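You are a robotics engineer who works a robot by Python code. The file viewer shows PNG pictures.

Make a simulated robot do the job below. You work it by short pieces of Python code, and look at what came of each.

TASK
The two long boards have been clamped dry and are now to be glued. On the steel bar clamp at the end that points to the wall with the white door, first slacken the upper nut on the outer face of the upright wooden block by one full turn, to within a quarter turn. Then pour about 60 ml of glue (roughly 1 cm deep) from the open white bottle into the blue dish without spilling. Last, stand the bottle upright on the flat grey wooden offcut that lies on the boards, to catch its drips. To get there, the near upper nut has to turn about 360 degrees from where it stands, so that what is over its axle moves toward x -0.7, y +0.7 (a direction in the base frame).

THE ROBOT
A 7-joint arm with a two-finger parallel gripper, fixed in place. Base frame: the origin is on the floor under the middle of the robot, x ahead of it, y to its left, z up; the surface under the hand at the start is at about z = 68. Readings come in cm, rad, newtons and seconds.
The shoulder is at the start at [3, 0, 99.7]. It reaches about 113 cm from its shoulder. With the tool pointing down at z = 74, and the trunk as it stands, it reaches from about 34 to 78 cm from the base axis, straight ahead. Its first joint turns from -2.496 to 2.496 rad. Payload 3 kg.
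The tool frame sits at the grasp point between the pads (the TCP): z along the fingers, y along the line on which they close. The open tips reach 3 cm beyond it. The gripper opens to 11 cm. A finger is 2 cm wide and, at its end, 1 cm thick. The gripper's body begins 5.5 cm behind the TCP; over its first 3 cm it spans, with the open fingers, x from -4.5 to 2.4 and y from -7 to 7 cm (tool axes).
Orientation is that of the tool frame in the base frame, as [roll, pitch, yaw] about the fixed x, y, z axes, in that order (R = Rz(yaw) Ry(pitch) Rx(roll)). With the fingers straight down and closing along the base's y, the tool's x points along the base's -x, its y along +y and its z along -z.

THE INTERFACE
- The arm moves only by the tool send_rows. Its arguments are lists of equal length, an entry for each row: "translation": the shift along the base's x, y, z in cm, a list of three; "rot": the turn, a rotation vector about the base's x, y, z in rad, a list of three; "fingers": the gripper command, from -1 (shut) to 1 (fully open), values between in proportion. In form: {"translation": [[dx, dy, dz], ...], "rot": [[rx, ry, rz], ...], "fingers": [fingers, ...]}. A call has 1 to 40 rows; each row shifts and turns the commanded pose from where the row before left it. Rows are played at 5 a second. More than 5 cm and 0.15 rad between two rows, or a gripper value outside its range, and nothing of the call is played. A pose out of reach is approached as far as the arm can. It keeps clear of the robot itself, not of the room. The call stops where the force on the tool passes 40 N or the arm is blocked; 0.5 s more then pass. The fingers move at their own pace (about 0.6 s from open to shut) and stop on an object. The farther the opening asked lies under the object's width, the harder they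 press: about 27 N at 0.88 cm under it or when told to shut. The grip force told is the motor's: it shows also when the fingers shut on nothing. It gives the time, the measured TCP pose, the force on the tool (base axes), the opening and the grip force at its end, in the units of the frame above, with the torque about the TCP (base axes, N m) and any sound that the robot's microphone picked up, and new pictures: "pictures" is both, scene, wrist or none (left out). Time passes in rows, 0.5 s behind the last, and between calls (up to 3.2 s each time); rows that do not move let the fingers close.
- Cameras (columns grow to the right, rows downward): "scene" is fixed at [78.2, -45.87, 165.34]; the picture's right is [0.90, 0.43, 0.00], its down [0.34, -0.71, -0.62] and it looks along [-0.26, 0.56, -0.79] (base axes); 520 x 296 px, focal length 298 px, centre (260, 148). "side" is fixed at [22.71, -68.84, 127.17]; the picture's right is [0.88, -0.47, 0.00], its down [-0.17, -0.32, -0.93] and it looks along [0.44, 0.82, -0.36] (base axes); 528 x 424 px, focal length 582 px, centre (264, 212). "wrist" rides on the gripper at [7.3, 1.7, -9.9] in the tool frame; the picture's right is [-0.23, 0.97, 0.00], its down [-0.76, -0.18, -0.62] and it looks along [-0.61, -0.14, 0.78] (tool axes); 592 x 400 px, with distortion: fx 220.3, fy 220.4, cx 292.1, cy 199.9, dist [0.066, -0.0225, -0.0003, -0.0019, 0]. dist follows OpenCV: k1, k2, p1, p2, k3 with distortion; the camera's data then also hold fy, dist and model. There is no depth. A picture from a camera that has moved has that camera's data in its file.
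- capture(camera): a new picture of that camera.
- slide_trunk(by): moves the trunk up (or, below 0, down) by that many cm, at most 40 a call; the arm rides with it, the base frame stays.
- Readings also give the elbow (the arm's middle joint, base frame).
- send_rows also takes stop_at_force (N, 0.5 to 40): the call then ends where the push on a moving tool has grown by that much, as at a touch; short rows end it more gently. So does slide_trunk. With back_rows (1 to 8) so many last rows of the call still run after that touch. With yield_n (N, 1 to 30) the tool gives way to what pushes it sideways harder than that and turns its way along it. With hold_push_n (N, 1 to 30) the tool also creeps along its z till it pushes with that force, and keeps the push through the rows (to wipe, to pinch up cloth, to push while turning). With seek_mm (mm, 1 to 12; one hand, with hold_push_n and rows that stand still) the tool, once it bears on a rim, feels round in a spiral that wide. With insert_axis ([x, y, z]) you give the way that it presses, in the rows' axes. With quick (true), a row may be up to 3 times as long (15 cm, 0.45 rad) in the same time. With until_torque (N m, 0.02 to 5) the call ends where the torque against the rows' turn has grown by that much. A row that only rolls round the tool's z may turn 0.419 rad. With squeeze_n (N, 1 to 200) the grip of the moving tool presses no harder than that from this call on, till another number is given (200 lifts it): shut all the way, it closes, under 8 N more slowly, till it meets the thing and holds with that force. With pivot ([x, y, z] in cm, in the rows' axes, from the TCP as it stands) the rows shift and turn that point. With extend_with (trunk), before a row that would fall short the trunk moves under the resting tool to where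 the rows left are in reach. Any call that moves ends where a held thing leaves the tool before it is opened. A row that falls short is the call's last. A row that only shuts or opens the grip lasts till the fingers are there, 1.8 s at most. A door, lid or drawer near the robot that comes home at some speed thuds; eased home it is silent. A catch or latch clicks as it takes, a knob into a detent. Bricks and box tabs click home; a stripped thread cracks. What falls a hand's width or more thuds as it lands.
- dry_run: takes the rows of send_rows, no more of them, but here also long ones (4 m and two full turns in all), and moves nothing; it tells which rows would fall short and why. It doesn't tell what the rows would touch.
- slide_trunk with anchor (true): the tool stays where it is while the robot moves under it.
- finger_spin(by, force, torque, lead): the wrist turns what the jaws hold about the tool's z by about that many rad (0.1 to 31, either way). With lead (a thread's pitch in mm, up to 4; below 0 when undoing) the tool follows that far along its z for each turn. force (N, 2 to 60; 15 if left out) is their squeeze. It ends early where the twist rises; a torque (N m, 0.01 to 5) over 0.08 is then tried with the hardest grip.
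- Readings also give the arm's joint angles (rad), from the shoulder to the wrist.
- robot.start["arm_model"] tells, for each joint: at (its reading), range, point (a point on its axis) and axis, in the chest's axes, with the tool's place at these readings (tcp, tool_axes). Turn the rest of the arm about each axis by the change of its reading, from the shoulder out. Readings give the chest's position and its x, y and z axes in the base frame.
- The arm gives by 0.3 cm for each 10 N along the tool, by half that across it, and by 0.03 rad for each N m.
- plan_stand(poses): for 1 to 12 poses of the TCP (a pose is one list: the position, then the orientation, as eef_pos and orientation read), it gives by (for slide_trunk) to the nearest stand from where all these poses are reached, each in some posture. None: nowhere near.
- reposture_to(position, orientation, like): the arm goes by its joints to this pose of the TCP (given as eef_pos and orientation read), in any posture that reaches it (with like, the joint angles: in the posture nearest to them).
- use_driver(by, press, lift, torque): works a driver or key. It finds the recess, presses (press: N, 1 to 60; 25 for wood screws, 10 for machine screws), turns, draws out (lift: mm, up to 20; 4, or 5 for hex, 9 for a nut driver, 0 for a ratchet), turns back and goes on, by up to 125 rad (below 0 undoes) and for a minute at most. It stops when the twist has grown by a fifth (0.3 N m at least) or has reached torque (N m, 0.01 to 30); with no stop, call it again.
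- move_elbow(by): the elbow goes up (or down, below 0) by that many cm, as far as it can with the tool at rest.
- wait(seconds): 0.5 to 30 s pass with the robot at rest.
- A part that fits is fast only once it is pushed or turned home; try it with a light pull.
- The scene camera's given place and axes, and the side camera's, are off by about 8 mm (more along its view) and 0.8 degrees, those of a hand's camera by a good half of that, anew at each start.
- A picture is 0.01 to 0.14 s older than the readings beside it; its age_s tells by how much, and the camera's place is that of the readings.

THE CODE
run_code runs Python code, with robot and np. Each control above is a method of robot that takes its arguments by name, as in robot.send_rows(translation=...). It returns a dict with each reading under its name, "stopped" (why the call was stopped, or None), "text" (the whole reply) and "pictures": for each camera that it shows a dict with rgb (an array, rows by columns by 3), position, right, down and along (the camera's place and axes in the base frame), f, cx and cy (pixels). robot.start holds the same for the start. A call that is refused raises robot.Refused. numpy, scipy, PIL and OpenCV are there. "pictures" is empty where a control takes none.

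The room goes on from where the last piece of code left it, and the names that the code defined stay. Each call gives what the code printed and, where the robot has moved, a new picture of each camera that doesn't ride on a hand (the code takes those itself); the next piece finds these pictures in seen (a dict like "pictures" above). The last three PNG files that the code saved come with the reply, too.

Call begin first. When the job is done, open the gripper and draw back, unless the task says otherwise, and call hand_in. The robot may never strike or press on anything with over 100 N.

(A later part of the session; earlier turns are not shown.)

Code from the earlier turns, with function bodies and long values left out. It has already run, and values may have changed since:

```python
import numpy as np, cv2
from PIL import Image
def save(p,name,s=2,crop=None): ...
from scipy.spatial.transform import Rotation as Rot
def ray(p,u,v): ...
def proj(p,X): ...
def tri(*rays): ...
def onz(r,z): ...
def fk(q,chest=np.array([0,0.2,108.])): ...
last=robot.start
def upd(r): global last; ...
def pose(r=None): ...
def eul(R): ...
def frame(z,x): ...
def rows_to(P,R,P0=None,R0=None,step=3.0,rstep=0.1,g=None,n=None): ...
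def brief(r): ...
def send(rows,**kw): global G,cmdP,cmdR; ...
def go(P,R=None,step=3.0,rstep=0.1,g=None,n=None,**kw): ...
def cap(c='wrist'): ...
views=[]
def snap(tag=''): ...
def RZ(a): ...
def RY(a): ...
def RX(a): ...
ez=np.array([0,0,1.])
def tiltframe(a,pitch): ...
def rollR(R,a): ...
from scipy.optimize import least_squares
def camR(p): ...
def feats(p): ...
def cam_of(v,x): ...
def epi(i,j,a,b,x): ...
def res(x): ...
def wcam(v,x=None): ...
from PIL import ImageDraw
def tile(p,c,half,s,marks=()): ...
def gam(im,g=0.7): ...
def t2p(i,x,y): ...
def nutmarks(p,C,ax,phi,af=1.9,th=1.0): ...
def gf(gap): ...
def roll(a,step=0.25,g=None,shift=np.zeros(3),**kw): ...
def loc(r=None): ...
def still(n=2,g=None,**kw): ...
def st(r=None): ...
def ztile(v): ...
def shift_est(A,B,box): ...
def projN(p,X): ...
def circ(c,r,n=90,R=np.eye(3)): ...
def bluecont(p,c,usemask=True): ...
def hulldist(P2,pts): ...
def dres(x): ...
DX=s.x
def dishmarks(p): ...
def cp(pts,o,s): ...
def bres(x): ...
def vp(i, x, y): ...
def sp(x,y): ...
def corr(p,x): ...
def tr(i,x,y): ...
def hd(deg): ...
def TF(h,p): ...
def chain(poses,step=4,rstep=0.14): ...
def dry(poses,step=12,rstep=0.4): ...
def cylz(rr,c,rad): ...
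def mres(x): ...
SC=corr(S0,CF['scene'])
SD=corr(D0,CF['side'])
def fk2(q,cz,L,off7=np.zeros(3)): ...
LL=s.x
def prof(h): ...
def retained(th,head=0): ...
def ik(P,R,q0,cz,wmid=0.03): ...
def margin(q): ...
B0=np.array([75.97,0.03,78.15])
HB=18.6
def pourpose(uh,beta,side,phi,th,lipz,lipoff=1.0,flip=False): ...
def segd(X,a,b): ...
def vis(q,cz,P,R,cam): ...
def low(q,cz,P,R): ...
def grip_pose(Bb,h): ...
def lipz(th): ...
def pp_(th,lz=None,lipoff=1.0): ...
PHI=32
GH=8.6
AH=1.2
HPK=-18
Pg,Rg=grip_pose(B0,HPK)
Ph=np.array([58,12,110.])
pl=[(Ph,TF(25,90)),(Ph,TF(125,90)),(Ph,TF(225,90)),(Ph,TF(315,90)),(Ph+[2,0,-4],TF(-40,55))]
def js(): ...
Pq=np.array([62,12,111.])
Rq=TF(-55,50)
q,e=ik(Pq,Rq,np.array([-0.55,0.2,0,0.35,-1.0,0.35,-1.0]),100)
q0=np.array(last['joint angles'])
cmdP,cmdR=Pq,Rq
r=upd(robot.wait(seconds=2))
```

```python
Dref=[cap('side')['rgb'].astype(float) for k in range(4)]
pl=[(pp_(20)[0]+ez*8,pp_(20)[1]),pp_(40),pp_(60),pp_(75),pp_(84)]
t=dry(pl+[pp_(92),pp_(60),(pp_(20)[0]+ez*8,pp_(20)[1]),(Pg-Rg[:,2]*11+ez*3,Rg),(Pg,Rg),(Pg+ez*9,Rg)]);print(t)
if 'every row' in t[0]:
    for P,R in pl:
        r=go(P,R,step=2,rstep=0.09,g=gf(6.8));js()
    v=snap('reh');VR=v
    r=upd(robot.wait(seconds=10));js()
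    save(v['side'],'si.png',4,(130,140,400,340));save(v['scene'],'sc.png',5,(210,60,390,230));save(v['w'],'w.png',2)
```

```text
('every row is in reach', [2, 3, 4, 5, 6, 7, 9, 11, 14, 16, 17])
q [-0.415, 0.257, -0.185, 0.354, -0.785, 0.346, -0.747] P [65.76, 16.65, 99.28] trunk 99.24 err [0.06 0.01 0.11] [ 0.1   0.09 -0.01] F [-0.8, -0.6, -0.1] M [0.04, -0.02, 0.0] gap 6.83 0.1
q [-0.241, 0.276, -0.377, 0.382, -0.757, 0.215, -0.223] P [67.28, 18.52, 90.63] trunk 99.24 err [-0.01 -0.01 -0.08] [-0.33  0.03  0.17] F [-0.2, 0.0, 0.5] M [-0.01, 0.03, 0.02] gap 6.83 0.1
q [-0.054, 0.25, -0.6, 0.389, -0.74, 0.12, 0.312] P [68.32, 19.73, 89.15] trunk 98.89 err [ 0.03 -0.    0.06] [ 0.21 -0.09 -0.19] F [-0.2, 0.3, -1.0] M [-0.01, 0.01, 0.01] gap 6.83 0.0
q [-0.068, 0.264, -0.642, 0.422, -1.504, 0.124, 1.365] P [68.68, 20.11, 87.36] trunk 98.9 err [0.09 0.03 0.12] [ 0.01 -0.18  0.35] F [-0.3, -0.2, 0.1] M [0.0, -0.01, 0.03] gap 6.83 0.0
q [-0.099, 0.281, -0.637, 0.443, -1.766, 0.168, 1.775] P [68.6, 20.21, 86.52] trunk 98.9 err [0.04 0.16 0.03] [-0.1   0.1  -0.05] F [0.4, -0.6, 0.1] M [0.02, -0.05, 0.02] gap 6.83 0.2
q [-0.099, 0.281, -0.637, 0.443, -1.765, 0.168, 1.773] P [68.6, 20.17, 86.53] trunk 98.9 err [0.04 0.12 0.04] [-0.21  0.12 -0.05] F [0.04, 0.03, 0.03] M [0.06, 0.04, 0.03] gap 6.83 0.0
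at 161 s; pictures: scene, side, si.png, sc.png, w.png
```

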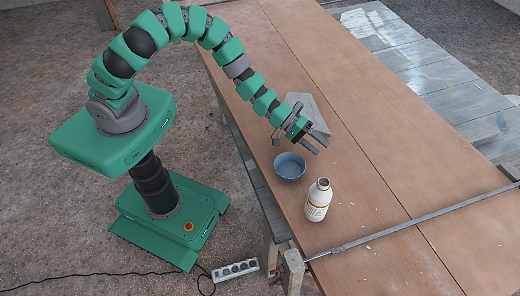

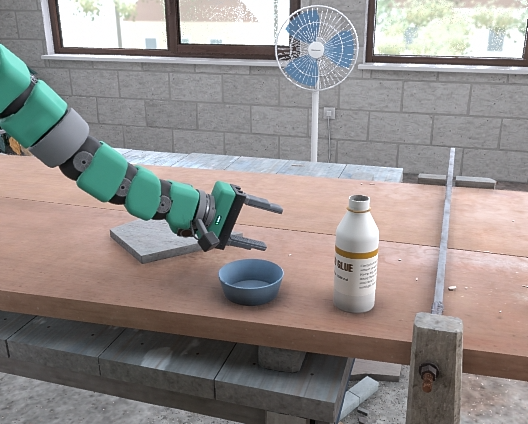

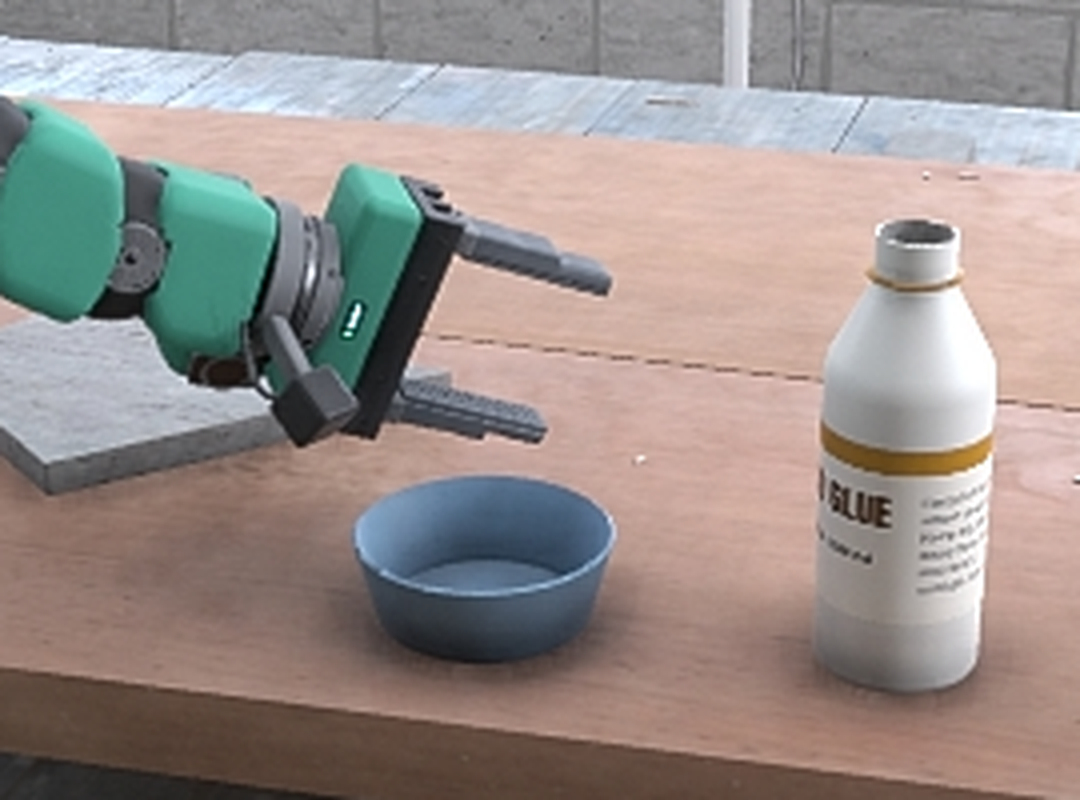

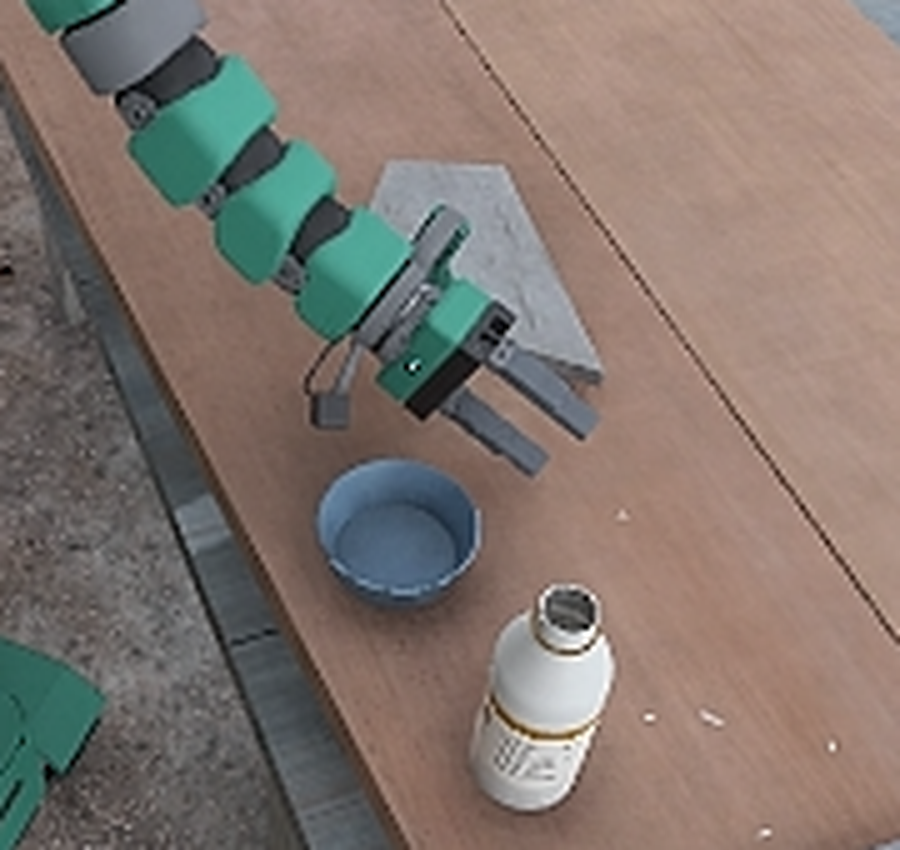

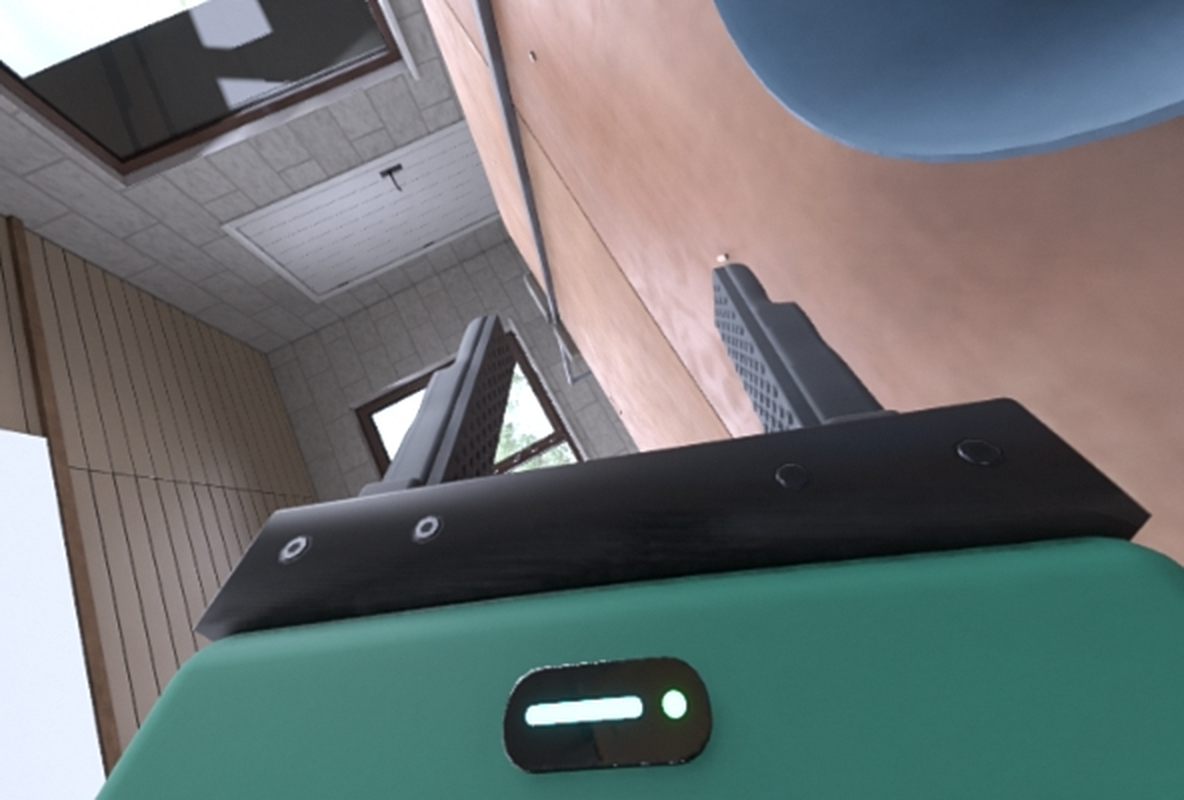

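```python
r=go(*pp_(60),step=2,rstep=0.09);js();print(last['elbow'])
r=go(pp_(45)[0]+ez*4,pp_(45)[1],step=2,rstep=0.09);js()
r=upd(robot.move_elbow(by=8));js();print(r['text'])
r=upd(robot.wait(seconds=1));js()
pl=[(pp_(20)[0]+ez*8,pp_(20)[1]),(Pg-Rg[:,2]*13+ez*3,Rg)]
print(dry(pl+[(Pg-Rg[:,2]*6+ez*0.5,Rg),(Pg,Rg),(Pg+ez*9,Rg)]))
for P,R in pl:
    r=go(P,R,step=2,rstep=0.09,g=1);js()
v=snap('pre');save(v['w'],'w.png',2)
```

```text
q [-0.36, 0.283, -0.267, 0.442, -1.576, 0.185, 0.756] P [68.42, 19.68, 89.06] trunk 99.53 err [ 0.13 -0.05 -0.03] [ 0.01  0.12 -0.01] F [-0.5, -0.4, 0.2] M [-0.01, -0.01, 0.0] gap 6.83 0.1
[36.0, 25.24, 121.83]
q [-0.564, 0.257, -0.016, 0.417, -1.4, 0.264, 0.03] P [67.63, 19.0, 94.43] trunk 98.79 err [0.03 0.09 0.03] [-0.1  -0.01 -0.23] F [0.3, 0.3, -0.2] M [-0.02, 0.03, -0.01] gap 6.83 0.1
q [-0.564, 0.257, -0.016, 0.417, -1.401, 0.264, 0.033] P [67.64, 19.0, 94.42] trunk 98.79 err [0.04 0.09 0.02] [-0.05 -0.06 -0.26] F [0.4, -0.6, 0.6] M [-0.02, -0.01, 0.02] gap 6.83 0.1
clock: 164.3
eef_pos: [67.64, 19.0, 94.42]
orientation: [-2.31, -0.478, -1.688]
wrist_force: [0.4, -0.6, 0.6]
moment: [-0.02, -0.01, 0.02]
finger_gap: 6.83
gripper_force: 0.1
joint angles: [-0.564, 0.257, -0.016, 0.417, -1.401, 0.264, 0.033]
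elbow: [36.73, 22.6, 127.04]
out of reach, approached as far as the arm can: row 1
trunk travel left (down, up): [-28.1, 20.9]
chest position: [0.15, -0.12, 98.79]
chest axes: [[1.0, 0.0, -0.0006], [0.0, 1.0, 0.0], [0.0006, 0.0, 1.0]]
q [-0.564, 0.257, -0.016, 0.417, -1.401, 0.264, 0.033] P [67.64, 19.0, 94.42] trunk 98.79 err [0.04 0.09 0.02] [-0.05 -0.06 -0.26] F [-0.07, -0.07, -0.08] M [-0.03, 0.0, -0.01] gap 6.83 0.1
('every row is in reach', [2, 5, 6, 7, 8])
q [-0.721, 0.25, 0.115, 0.358, -1.234, 0.394, -0.674] P [65.76, 16.61, 99.05] trunk 98.13 err [ 0.06 -0.03 -0.12] [0.07 0.33 0.31] F [0.2, 1.2, 0.5] M [0.01, -0.01, -0.04] gap 11.02 0.0
q [-0.215, 0.152, -0.143, 0.559, -2.33, 0.175, -0.138] P [64.66, 3.78, 97.35] trunk 97.39 err [0.14 0.03 0.08] [ 0.19 -0.16  0.26] F [0.4, -0.4, 0.5] M [0.01, -0.01, -0.05] gap 11.02 0.0
at 170 s; pictures: scene, side, w.png
```

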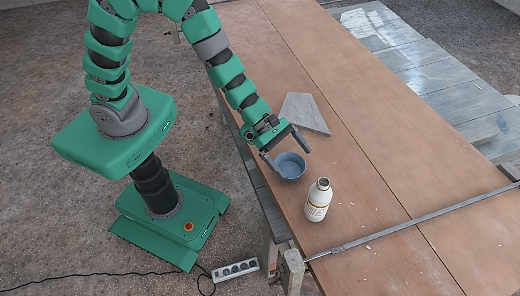

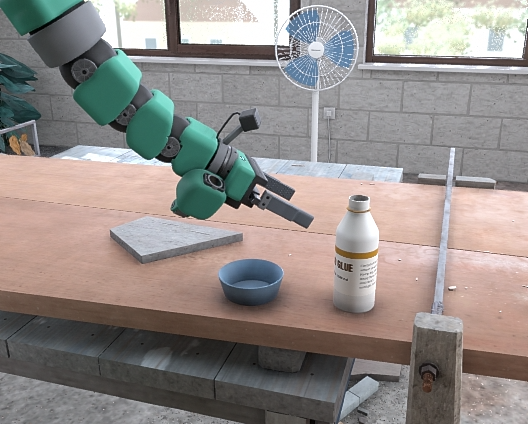

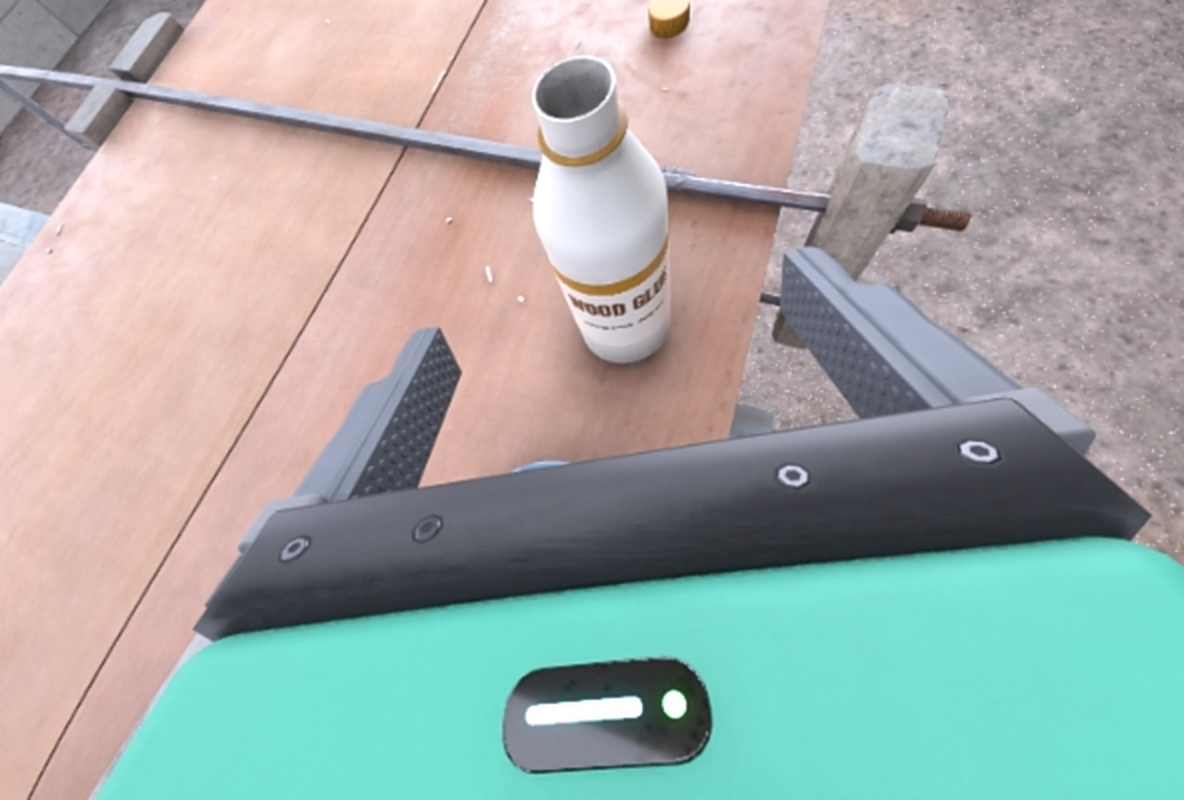

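```python
def bottlemarks(p,Bb,Q=np.eye(3)):
    X=np.vstack([circ(Bb+Q@(ez*h),r,24,Q) for h,r in[(0.1,3.4),(13,3.4),(18.6,1.6)]]);return list(projN(p,X))
def overlay(p,ms,name,s=2,crop=None):
    im=p['rgb'].astype(np.uint8);c=crop or(0,0,im.shape[1],im.shape[0])
    I=Image.fromarray(im).crop(c).resize(((c[2]-c[0])*s,(c[3]-c[1])*s),Image.BICUBIC);d=ImageDraw.Draw(I)
    for m in ms:
        q=(np.array(m)+.5-c[:2])*s
        if np.all(np.abs(q)<5000): d.ellipse([q[0]-1.5,q[1]-1.5,q[0]+1.5,q[1]+1.5],fill=(0,255,0))
    if name: I.save(name)
    return np.array(I)
overlay(wcam(v),bottlemarks(wcam(v),B0),'z.png',5,(220,0,400,200))
r=go(Pg-Rg[:,2]*6+ez*0.5,Rg,step=1.2);js()
r=go(Pg,Rg,step=0.5,stop_at_force=3);js()
v=snap('at');overlay(wcam(v),bottlemarks(wcam(v),B0),'w.png',2)
save(v['side'],'si.png',4,(180,140,450,340))
```

```text
q [-0.14, 0.229, -0.113, 0.513, -2.409, 0.199, -0.143] P [70.17, 2.0, 91.16] trunk 97.39 err [0.01 0.08 0.09] [ 0.09 -0.07  0.07] F [-0.3, -0.3, 0.5] M [0.01, -0.02, 0.0] gap 11.02 0.1
q [-0.061, 0.281, -0.124, 0.461, -2.41, 0.188, -0.185] P [74.97, 0.1, 87.49] trunk 97.39 err [-0.03 -0.24  0.1 ] [ 0.14 -0.03  0.12] F [-1.1, 1.1, -1.0] M [-0.03, -0.02, -0.01] gap 11.02 0.0
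at 176 s; pictures: scene, side, z.png, w.png, si.png
```

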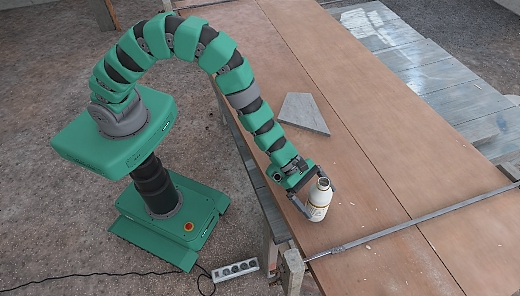

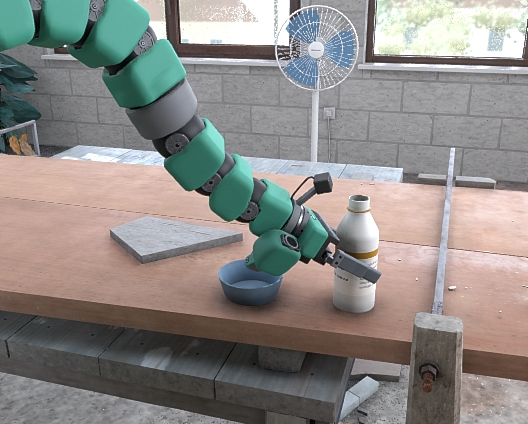

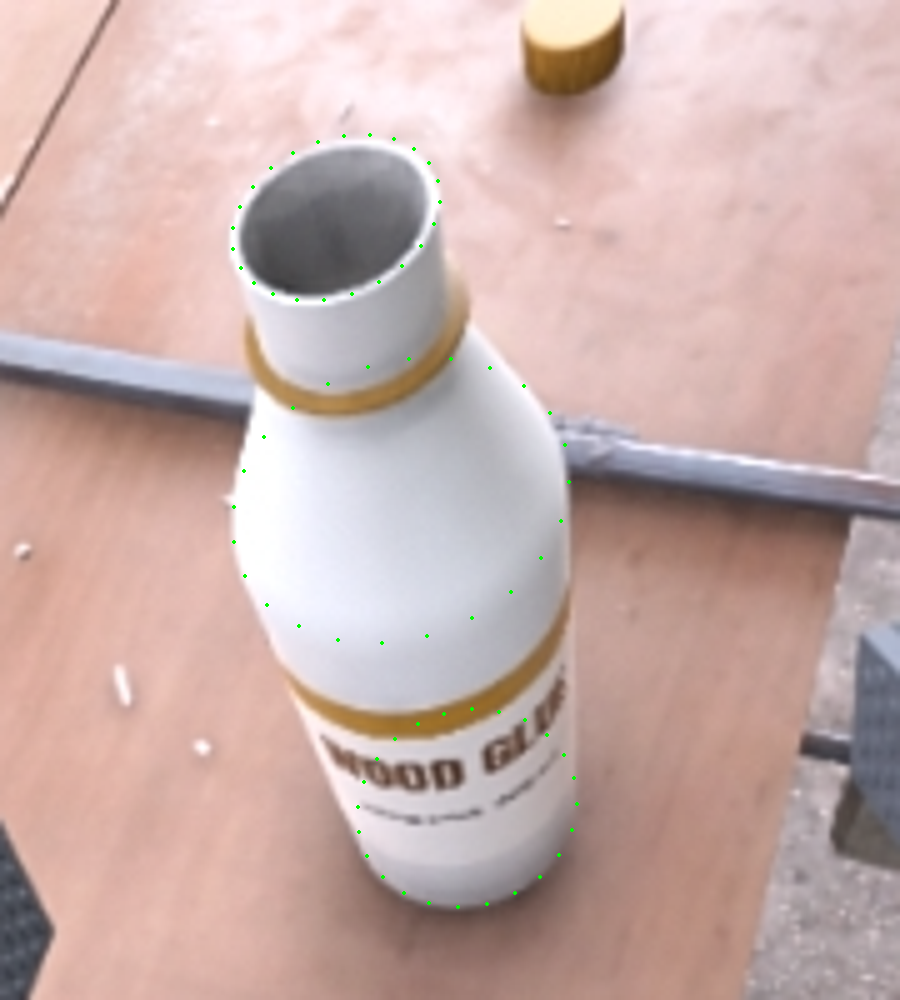

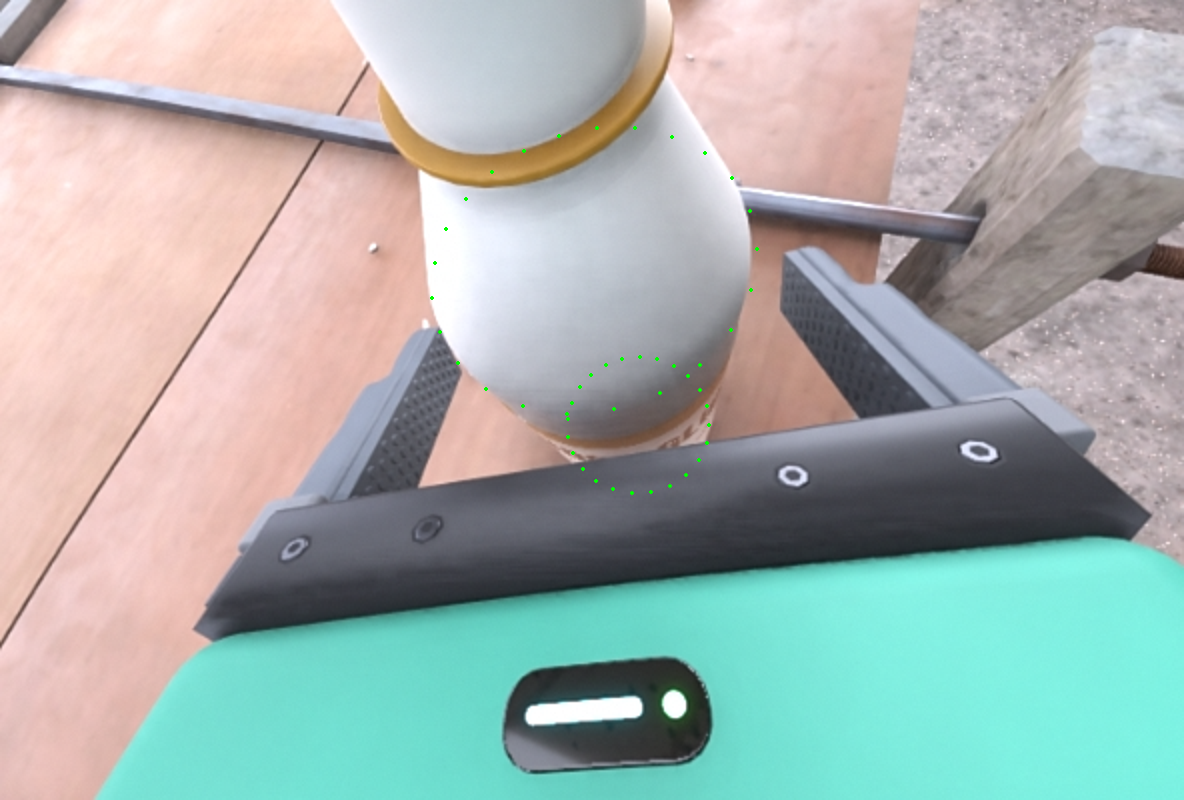

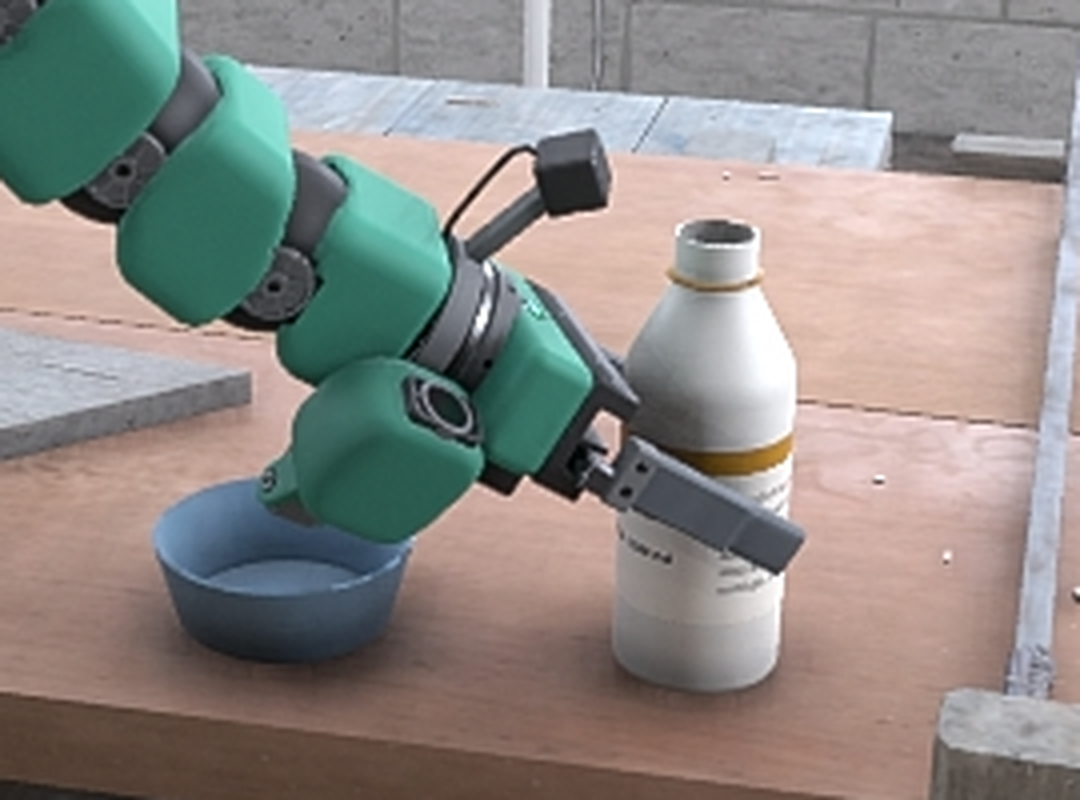

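```python
go(cmdP+[0.06,0.28,0],n=2);still(2);js()
send(dict(translation=[[0,0,0]]*4,rot=[[0,0,0]]*4,fingers=[gf(x) for x in(9.8,8.8,8.0,7.5)]));js()
send(dict(translation=[[0,0,0]]*6,rot=[[0,0,0]]*6,fingers=[gf(x) for x in(7.1,6.7,6.3,5.8,5.2,5.2)]),squeeze_n=24);js()
still(3,g=-1);js()
VG=snap('grip');PG,RG=pose()
r=go(cmdP+ez*2,step=0.4);js()
r=go(cmdP+ez*6,step=1);js()
VL=snap('lift')
r=upd(robot.wait(seconds=20));js()
save(np.hstack([VG['w']['rgb'][:260,150:450],VL['w']['rgb'][:260,150:450]]),'w.png',2.5)
save(VL['side'],'si.png',4,(180,120,450,340))
```

```text
q [-0.063, 0.281, -0.127, 0.461, -2.398, 0.187, -0.188] P [75.07, 0.57, 87.36] trunk 97.39 err [ 0.01 -0.05 -0.03] [ 0.14 -0.03  0.12] F [-0.3, 0.17, 0.23] M [0.0, 0.02, -0.02] gap 11.02 0.0
q [-0.063, 0.281, -0.129, 0.459, -2.393, 0.185, -0.192] P [75.06, 0.56, 87.33] trunk 97.39 err [-0.   -0.06 -0.06] [0.05 0.   0.09] F [0.1, 0.07, 0.22] M [-0.02, 0.0, -0.01] gap 7.51 0.0
q [-0.061, 0.281, -0.131, 0.459, -2.388, 0.185, -0.197] P [75.1, 0.61, 87.35] trunk 97.39 err [ 0.04 -0.01 -0.04] [0.09 0.11 0.2 ] F [0.31, -0.32, 0.28] M [0.06, 0.03, 0.0] gap 6.72 21.1
q [-0.061, 0.281, -0.131, 0.459, -2.388, 0.185, -0.197] P [75.1, 0.61, 87.35] trunk 97.39 err [ 0.04 -0.01 -0.04] [0.09 0.11 0.2 ] F [-1.11, -0.45, 0.09] M [0.01, 0.04, 0.03] gap 6.72 21.7
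q [-0.054, 0.267, -0.143, 0.459, -2.353, 0.171, -0.22] P [75.1, 0.83, 89.39] trunk 97.39 err [0.04 0.21 0.  ] [-0.02  0.09  0.1 ] F [-1.5, 0.4, -3.8] M [0.02, 0.05, -0.04] gap 6.72 21.0
q [-0.007, 0.229, -0.197, 0.45, -2.203, 0.12, -0.325] P [75.18, 0.54, 95.43] trunk 97.39 err [ 0.12 -0.08  0.04] [0.03 0.25 0.05] F [-0.4, 1.1, -3.7] M [0.01, 0.0, 0.0] gap 6.72 21.5
q [-0.009, 0.229, -0.197, 0.45, -2.201, 0.12, -0.325] P [75.14, 0.58, 95.44] trunk 97.39 err [ 0.08 -0.04  0.05] [-0.01  0.02  0.09] F [-0.01, -0.06, -3.78] M [-0.02, 0.04, 0.0] gap 6.72 21.3
at 205 s; pictures: scene, side, w.png, si.png
```

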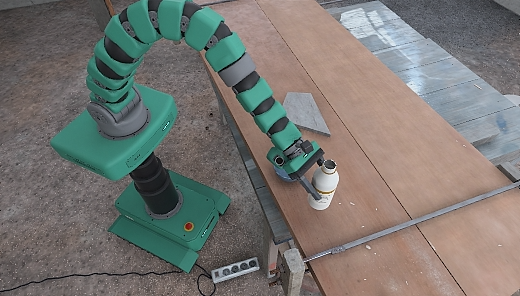

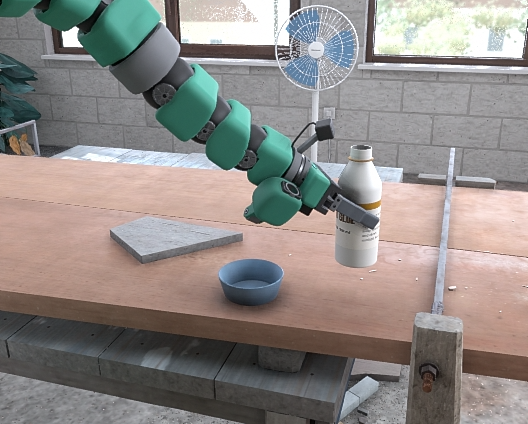

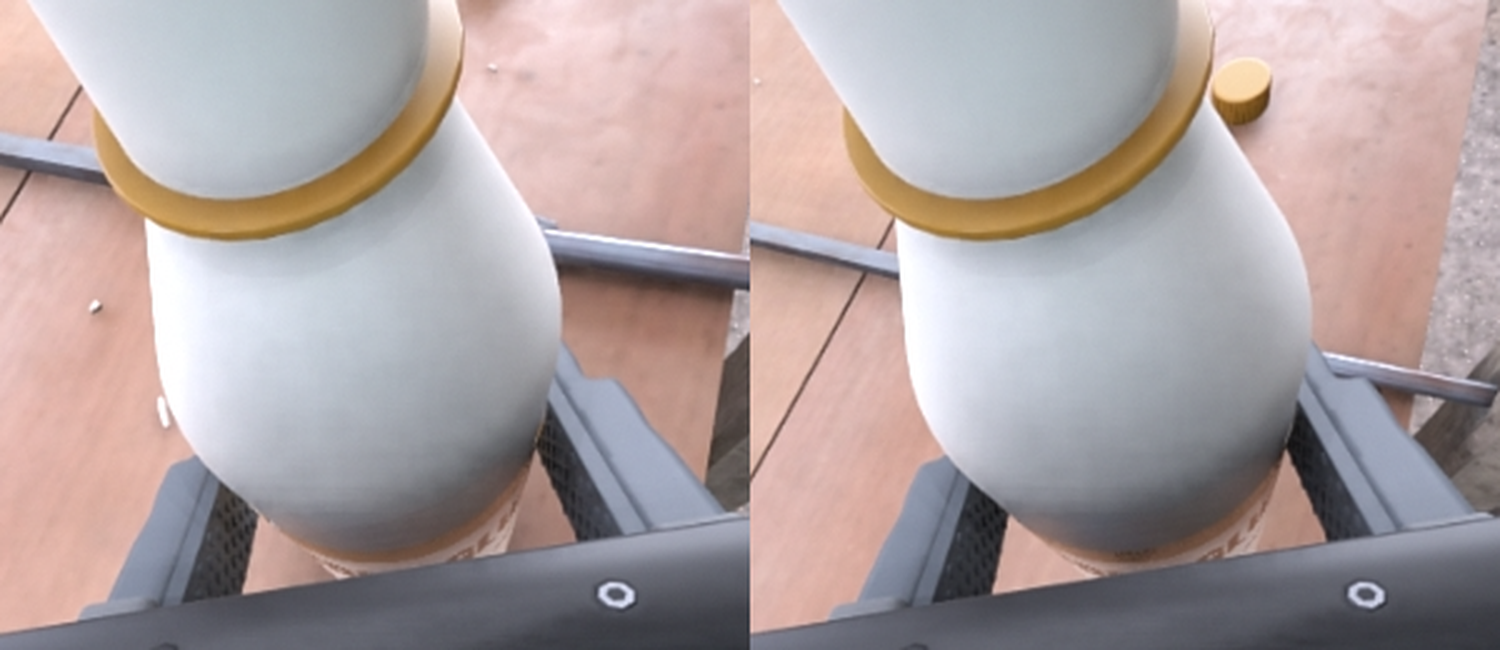

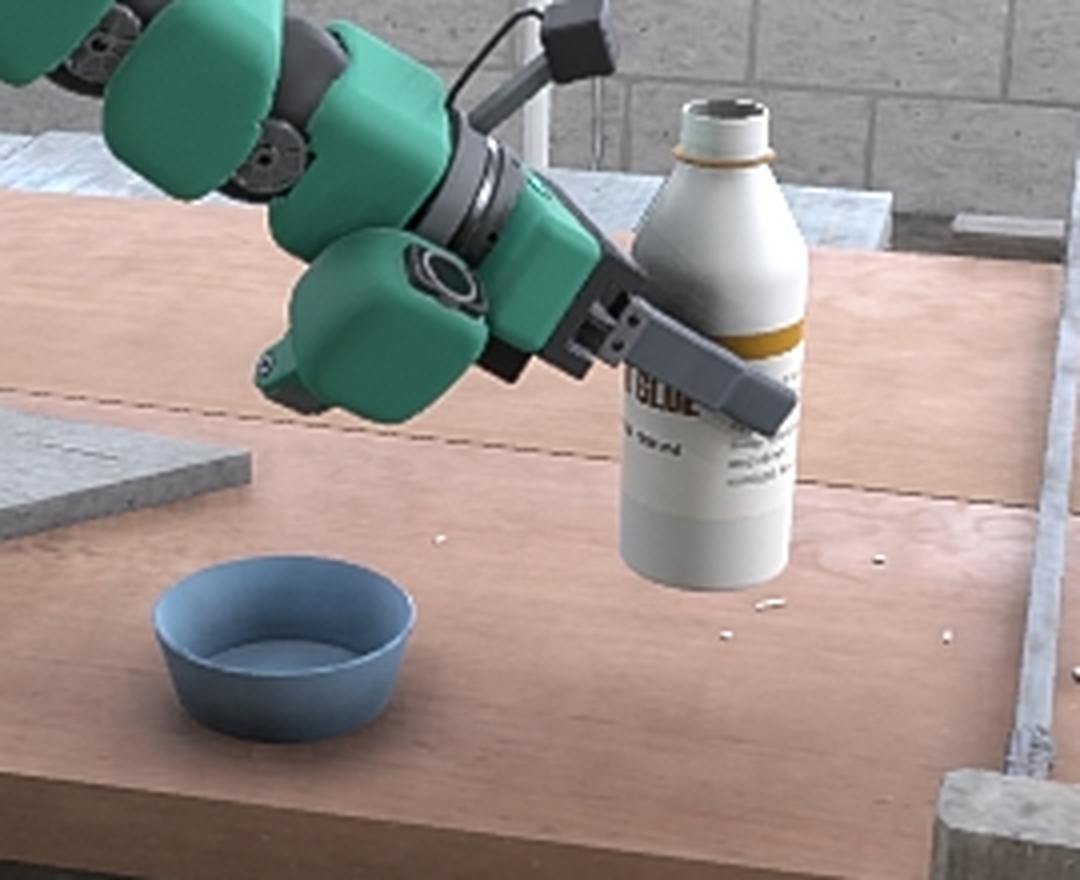

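```python
def weigh(n=2,sec=30):
    f=[upd(robot.wait(seconds=sec))['mean force'] for k in range(n)];print(f);return -np.mean([x[2] for x in f])
Wb=weigh(2)
from scipy.ndimage import map_coordinates,gaussian_filter
def edgepts(p,im,c,rad,z,angs,span=0.6,sign=None):
    out=[];rs=np.linspace(rad-span,rad+span,41)
    for a in angs:
        X=np.c_[c[0]+rs*np.cos(a),c[1]+rs*np.sin(a),z+0*rs];uv=projN(p,X)
        if uv.min()<2 or uv[:,0].max()>im.shape[1]-3: continue
        val=map_coordinates(im,[uv[:,1],uv[:,0]],order=3);g=np.abs(np.gradient(val));k=g.argmax()
        if 3<k<37 and g[k]>0.25: out.append(uv[k])
    return np.array(out)
dat=[]
for i in(0,1,4):
    p=wcam(views[i]);im=gaussian_filter(p['rgb'].astype(float).mean(2),0.5)
    dat.append((p,edgepts(p,im,DX,4.25,78.3,np.linspace(0,6.28,60),0.5)))
p=wcam(views[7]);dat.append((p,cp([(205,1285-496*0-500),(232,740),(265,717)],(32,-23),4)*0+cp([(205,785-496),(232,740-496),(270,712-496)],(32,-23),4)))
s=least_squares(lambda x:np.concatenate([hulldist(projN(p,circ(x[:3],x[3])),c)*(1 if len(c)>5 else 3) for p,c in dat]),[DX[0],DX[1],78.4,4.25],loss='cauchy',f_scale=0.5);print(s.x,[len(c) for p,c in dat],np.median(abs(s.fun)))
FX=s.x
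Dm=np.mean(Dref,0)
ms=list(projN(SD,np.vstack([circ([DX[0],DX[1],DX[2]],DX[3],40),circ(FX[:3],FX[3],40)])))
overlay(dict(rgb=Dm),ms,'z.png',14,(210,250,292,312))
```

```text
[[0.06, 0.02, -3.78], [0.02, 0.02, -3.78]]
[62.496 11.382 78.573  4.29 ] [52, 44, 50, 3] 0.37266613700836665
at 265 s; pictures: scene, side, z.png
```

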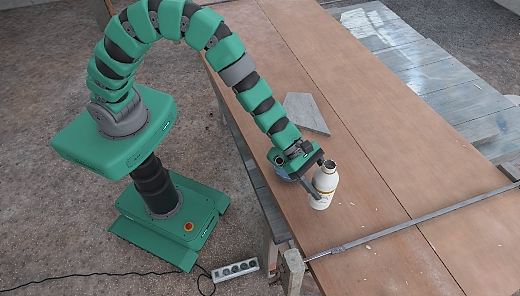

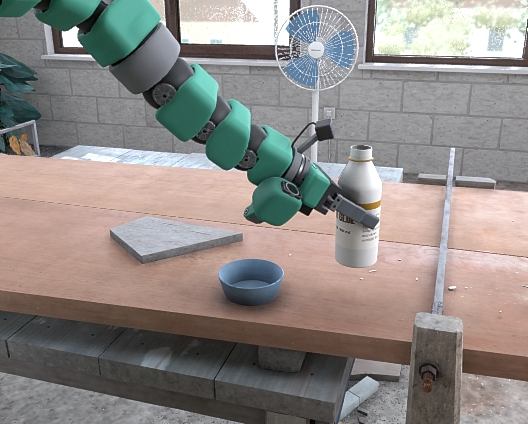

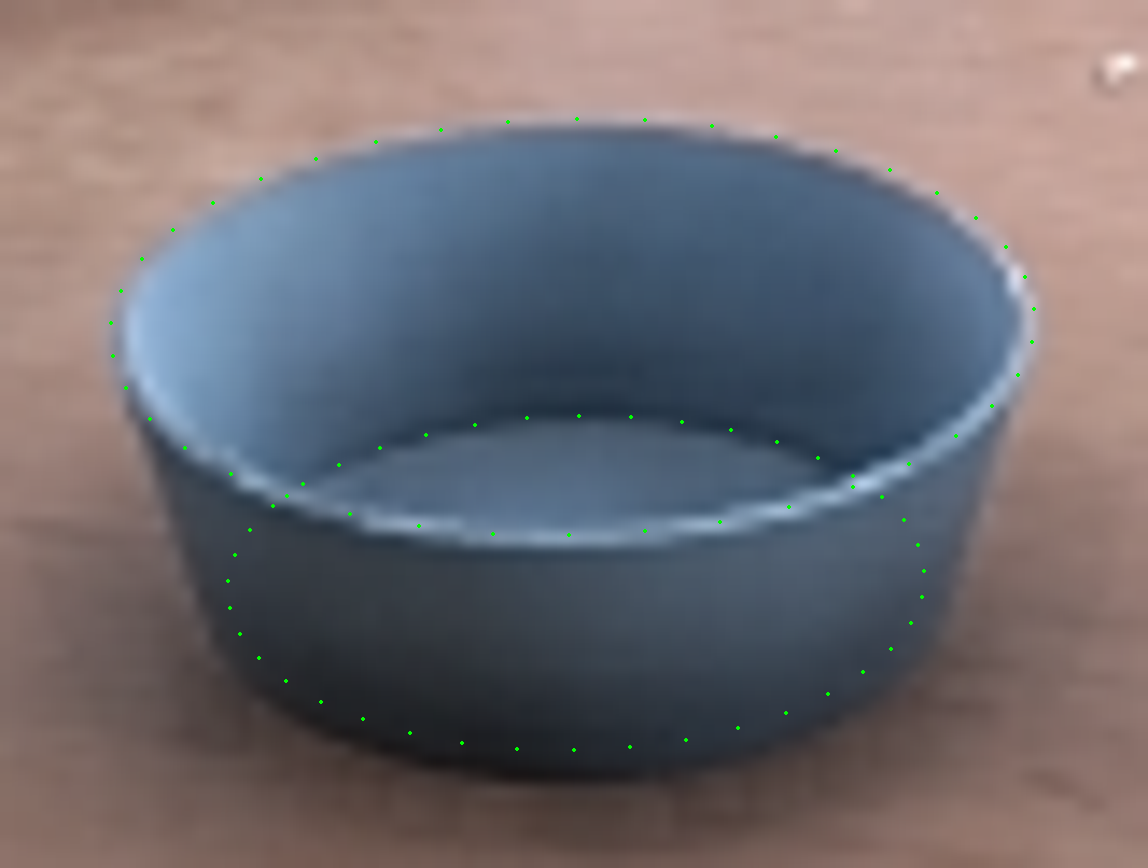

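```python
RgI=TF(0,PHI)
bax=RgI.T@ez; bbase=RgI.T@(-ez*GH+RgI[:,2]*AH)
def bottle_of(P,R): return P+R@bbase,R@bax
def bcloud(P,R):
    b,a=bottle_of(P,R);Q=frame(a,R[:,1])
    return np.vstack([circ(b+a*h,prof(h)+0.13,24,Q) for h in np.r_[0.2,np.arange(1,18.6,0.8),18.6]])
rimpts=circ([DX[0],DX[1],82.1],5.5,60)
def clear(P,R):
    X=bcloud(P,R);return round(X[:,2].min()-78.15,1),round(np.linalg.norm(X[:,None]-rimpts[None],axis=2).min(),1)
def tilt_now():
    P,R=pose();b,a=bottle_of(P,R);dn=-ez+a*a[2];dn/=np.linalg.norm(dn)
    return np.degrees(np.arccos(a[2])),b+a*HB+dn*1.55
pl=[(pp_(0)[0]+ez*6,pp_(0)[1]),(pp_(20)[0]+ez*5,pp_(20)[1]),(pp_(40)[0]+ez*1.5,pp_(40)[1]),pp_(55),pp_(65)]
rw,idx=chain(pl,1.5,0.06);P,R=cmdP.copy(),cmdR.copy();o=[]
for t,rv in zip(rw['translation'],rw['rot']):
    P=P+t;R=Rot.from_rotvec(rv).as_matrix()@R;o.append(clear(P,R))
print([(float(a),float(b)) for a,b in o],[ (th,clear(*pp_(th))) for th in(70,75,80,84,88)])
t=dry(pl+[pp_(80),pp_(90)]);print(t)
if 'every row' in t[0] and min(x[1] for x in o)>2:
    for P,R in pl: r=go(P,R,step=1.2,rstep=0.05);js()
    v=snap('65');print(tilt_now())
    b,a=bottle_of(*pose());Q=frame(a,pose()[1][:,1])
    overlay(dict(rgb=v['side']['rgb']),bottlemarks(SD,b,Q),'si.png',5,(170,150,370,320))
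    overlay(dict(rgb=v['scene']['rgb']),bottlemarks(SC,b,Q),'sc.png',8,(250,90,370,200))
    save(v['w'],'w.png',2)
```

```text
[(8.3, 8.4), (8.4, 7.4), (8.4, 6.5), (8.5, 5.6), (8.6, 5.1), (8.7, 4.8), (8.8, 4.8), (8.8, 4.9), (8.9, 5.0), (9.0, 5.1), (9.1, 5.1), (9.2, 5.2), (9.3, 5.3), (9.0, 5.3), (8.8, 5.2), (8.6, 5.0), (8.4, 4.7), (8.3, 4.5), (8.2, 4.3), (7.6, 3.8), (6.9, 3.6), (6.3, 3.9), (5.8, 4.4), (5.2, 4.8), (4.7, 5.1), (4.4, 5.2), (4.0, 5.2), (3.7, 5.2), (3.4, 5.1), (3.2, 4.9), (3.1, 4.7), (3.1, 4.4), (3.1, 4.1)] [(70, (np.float64(3.1), np.float64(3.4))), (75, (np.float64(3.1), np.float64(2.5))), (80, (np.float64(3.1), np.float64(1.5))), (84, (np.float64(3.7), np.float64(1.4))), (88, (np.float64(4.9), np.float64(1.8)))]
('every row is in reach', [2, 3, 4, 5, 6, 7, 8])
q [-0.686, 0.283, 0.059, 0.342, -1.122, 0.452, -0.932] P [63.62, 14.27, 96.46] trunk 97.39 err [-0.1  -0.01  0.02] [0.19 0.05 0.03] F [-0.3, 0.3, -4.2] M [0.03, 0.02, -0.02] gap 6.72 21.5
q [-0.635, 0.264, 0.028, 0.365, -1.131, 0.374, -0.634] P [65.74, 16.72, 96.09] trunk 97.39 err [ 0.04  0.08 -0.08] [-0.25  0.14 -0.21] F [0.1, 0.8, -4.4] M [0.0, 0.06, 0.01] gap 6.72 21.5
q [-0.517, 0.262, -0.075, 0.408, -1.236, 0.262, -0.112] P [67.36, 18.53, 92.16] trunk 97.35 err [ 0.07 -0.   -0.05] [ 0.13 -0.01 -0.11] F [-0.1, -0.1, -4.1] M [-0.08, 0.11, -0.05] gap 6.72 21.2
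q [-0.34, 0.265, -0.286, 0.428, -1.281, 0.178, 0.405] P [68.11, 19.47, 89.62] trunk 97.35 err [ 0.   -0.04  0.03] [-0.11  0.14 -0.34] F [0.3, -0.1, -3.5] M [-0.06, 0.11, -0.03] gap 6.72 22.1
q [-0.169, 0.255, -0.51, 0.426, -1.257, 0.122, 0.796] P [68.39, 19.88, 88.51] trunk 97.35 err [-0.05 -0.02 -0.02] [-0.15 -0.03  0.01] F [-0.1, -0.3, -2.9] M [-0.08, 0.12, -0.02] gap 6.72 21.4
(np.float64(64.8991608246472), array([63.141, 12.154, 90.755]))
at 276 s; pictures: scene, side, si.png, sc.png, w.png
```

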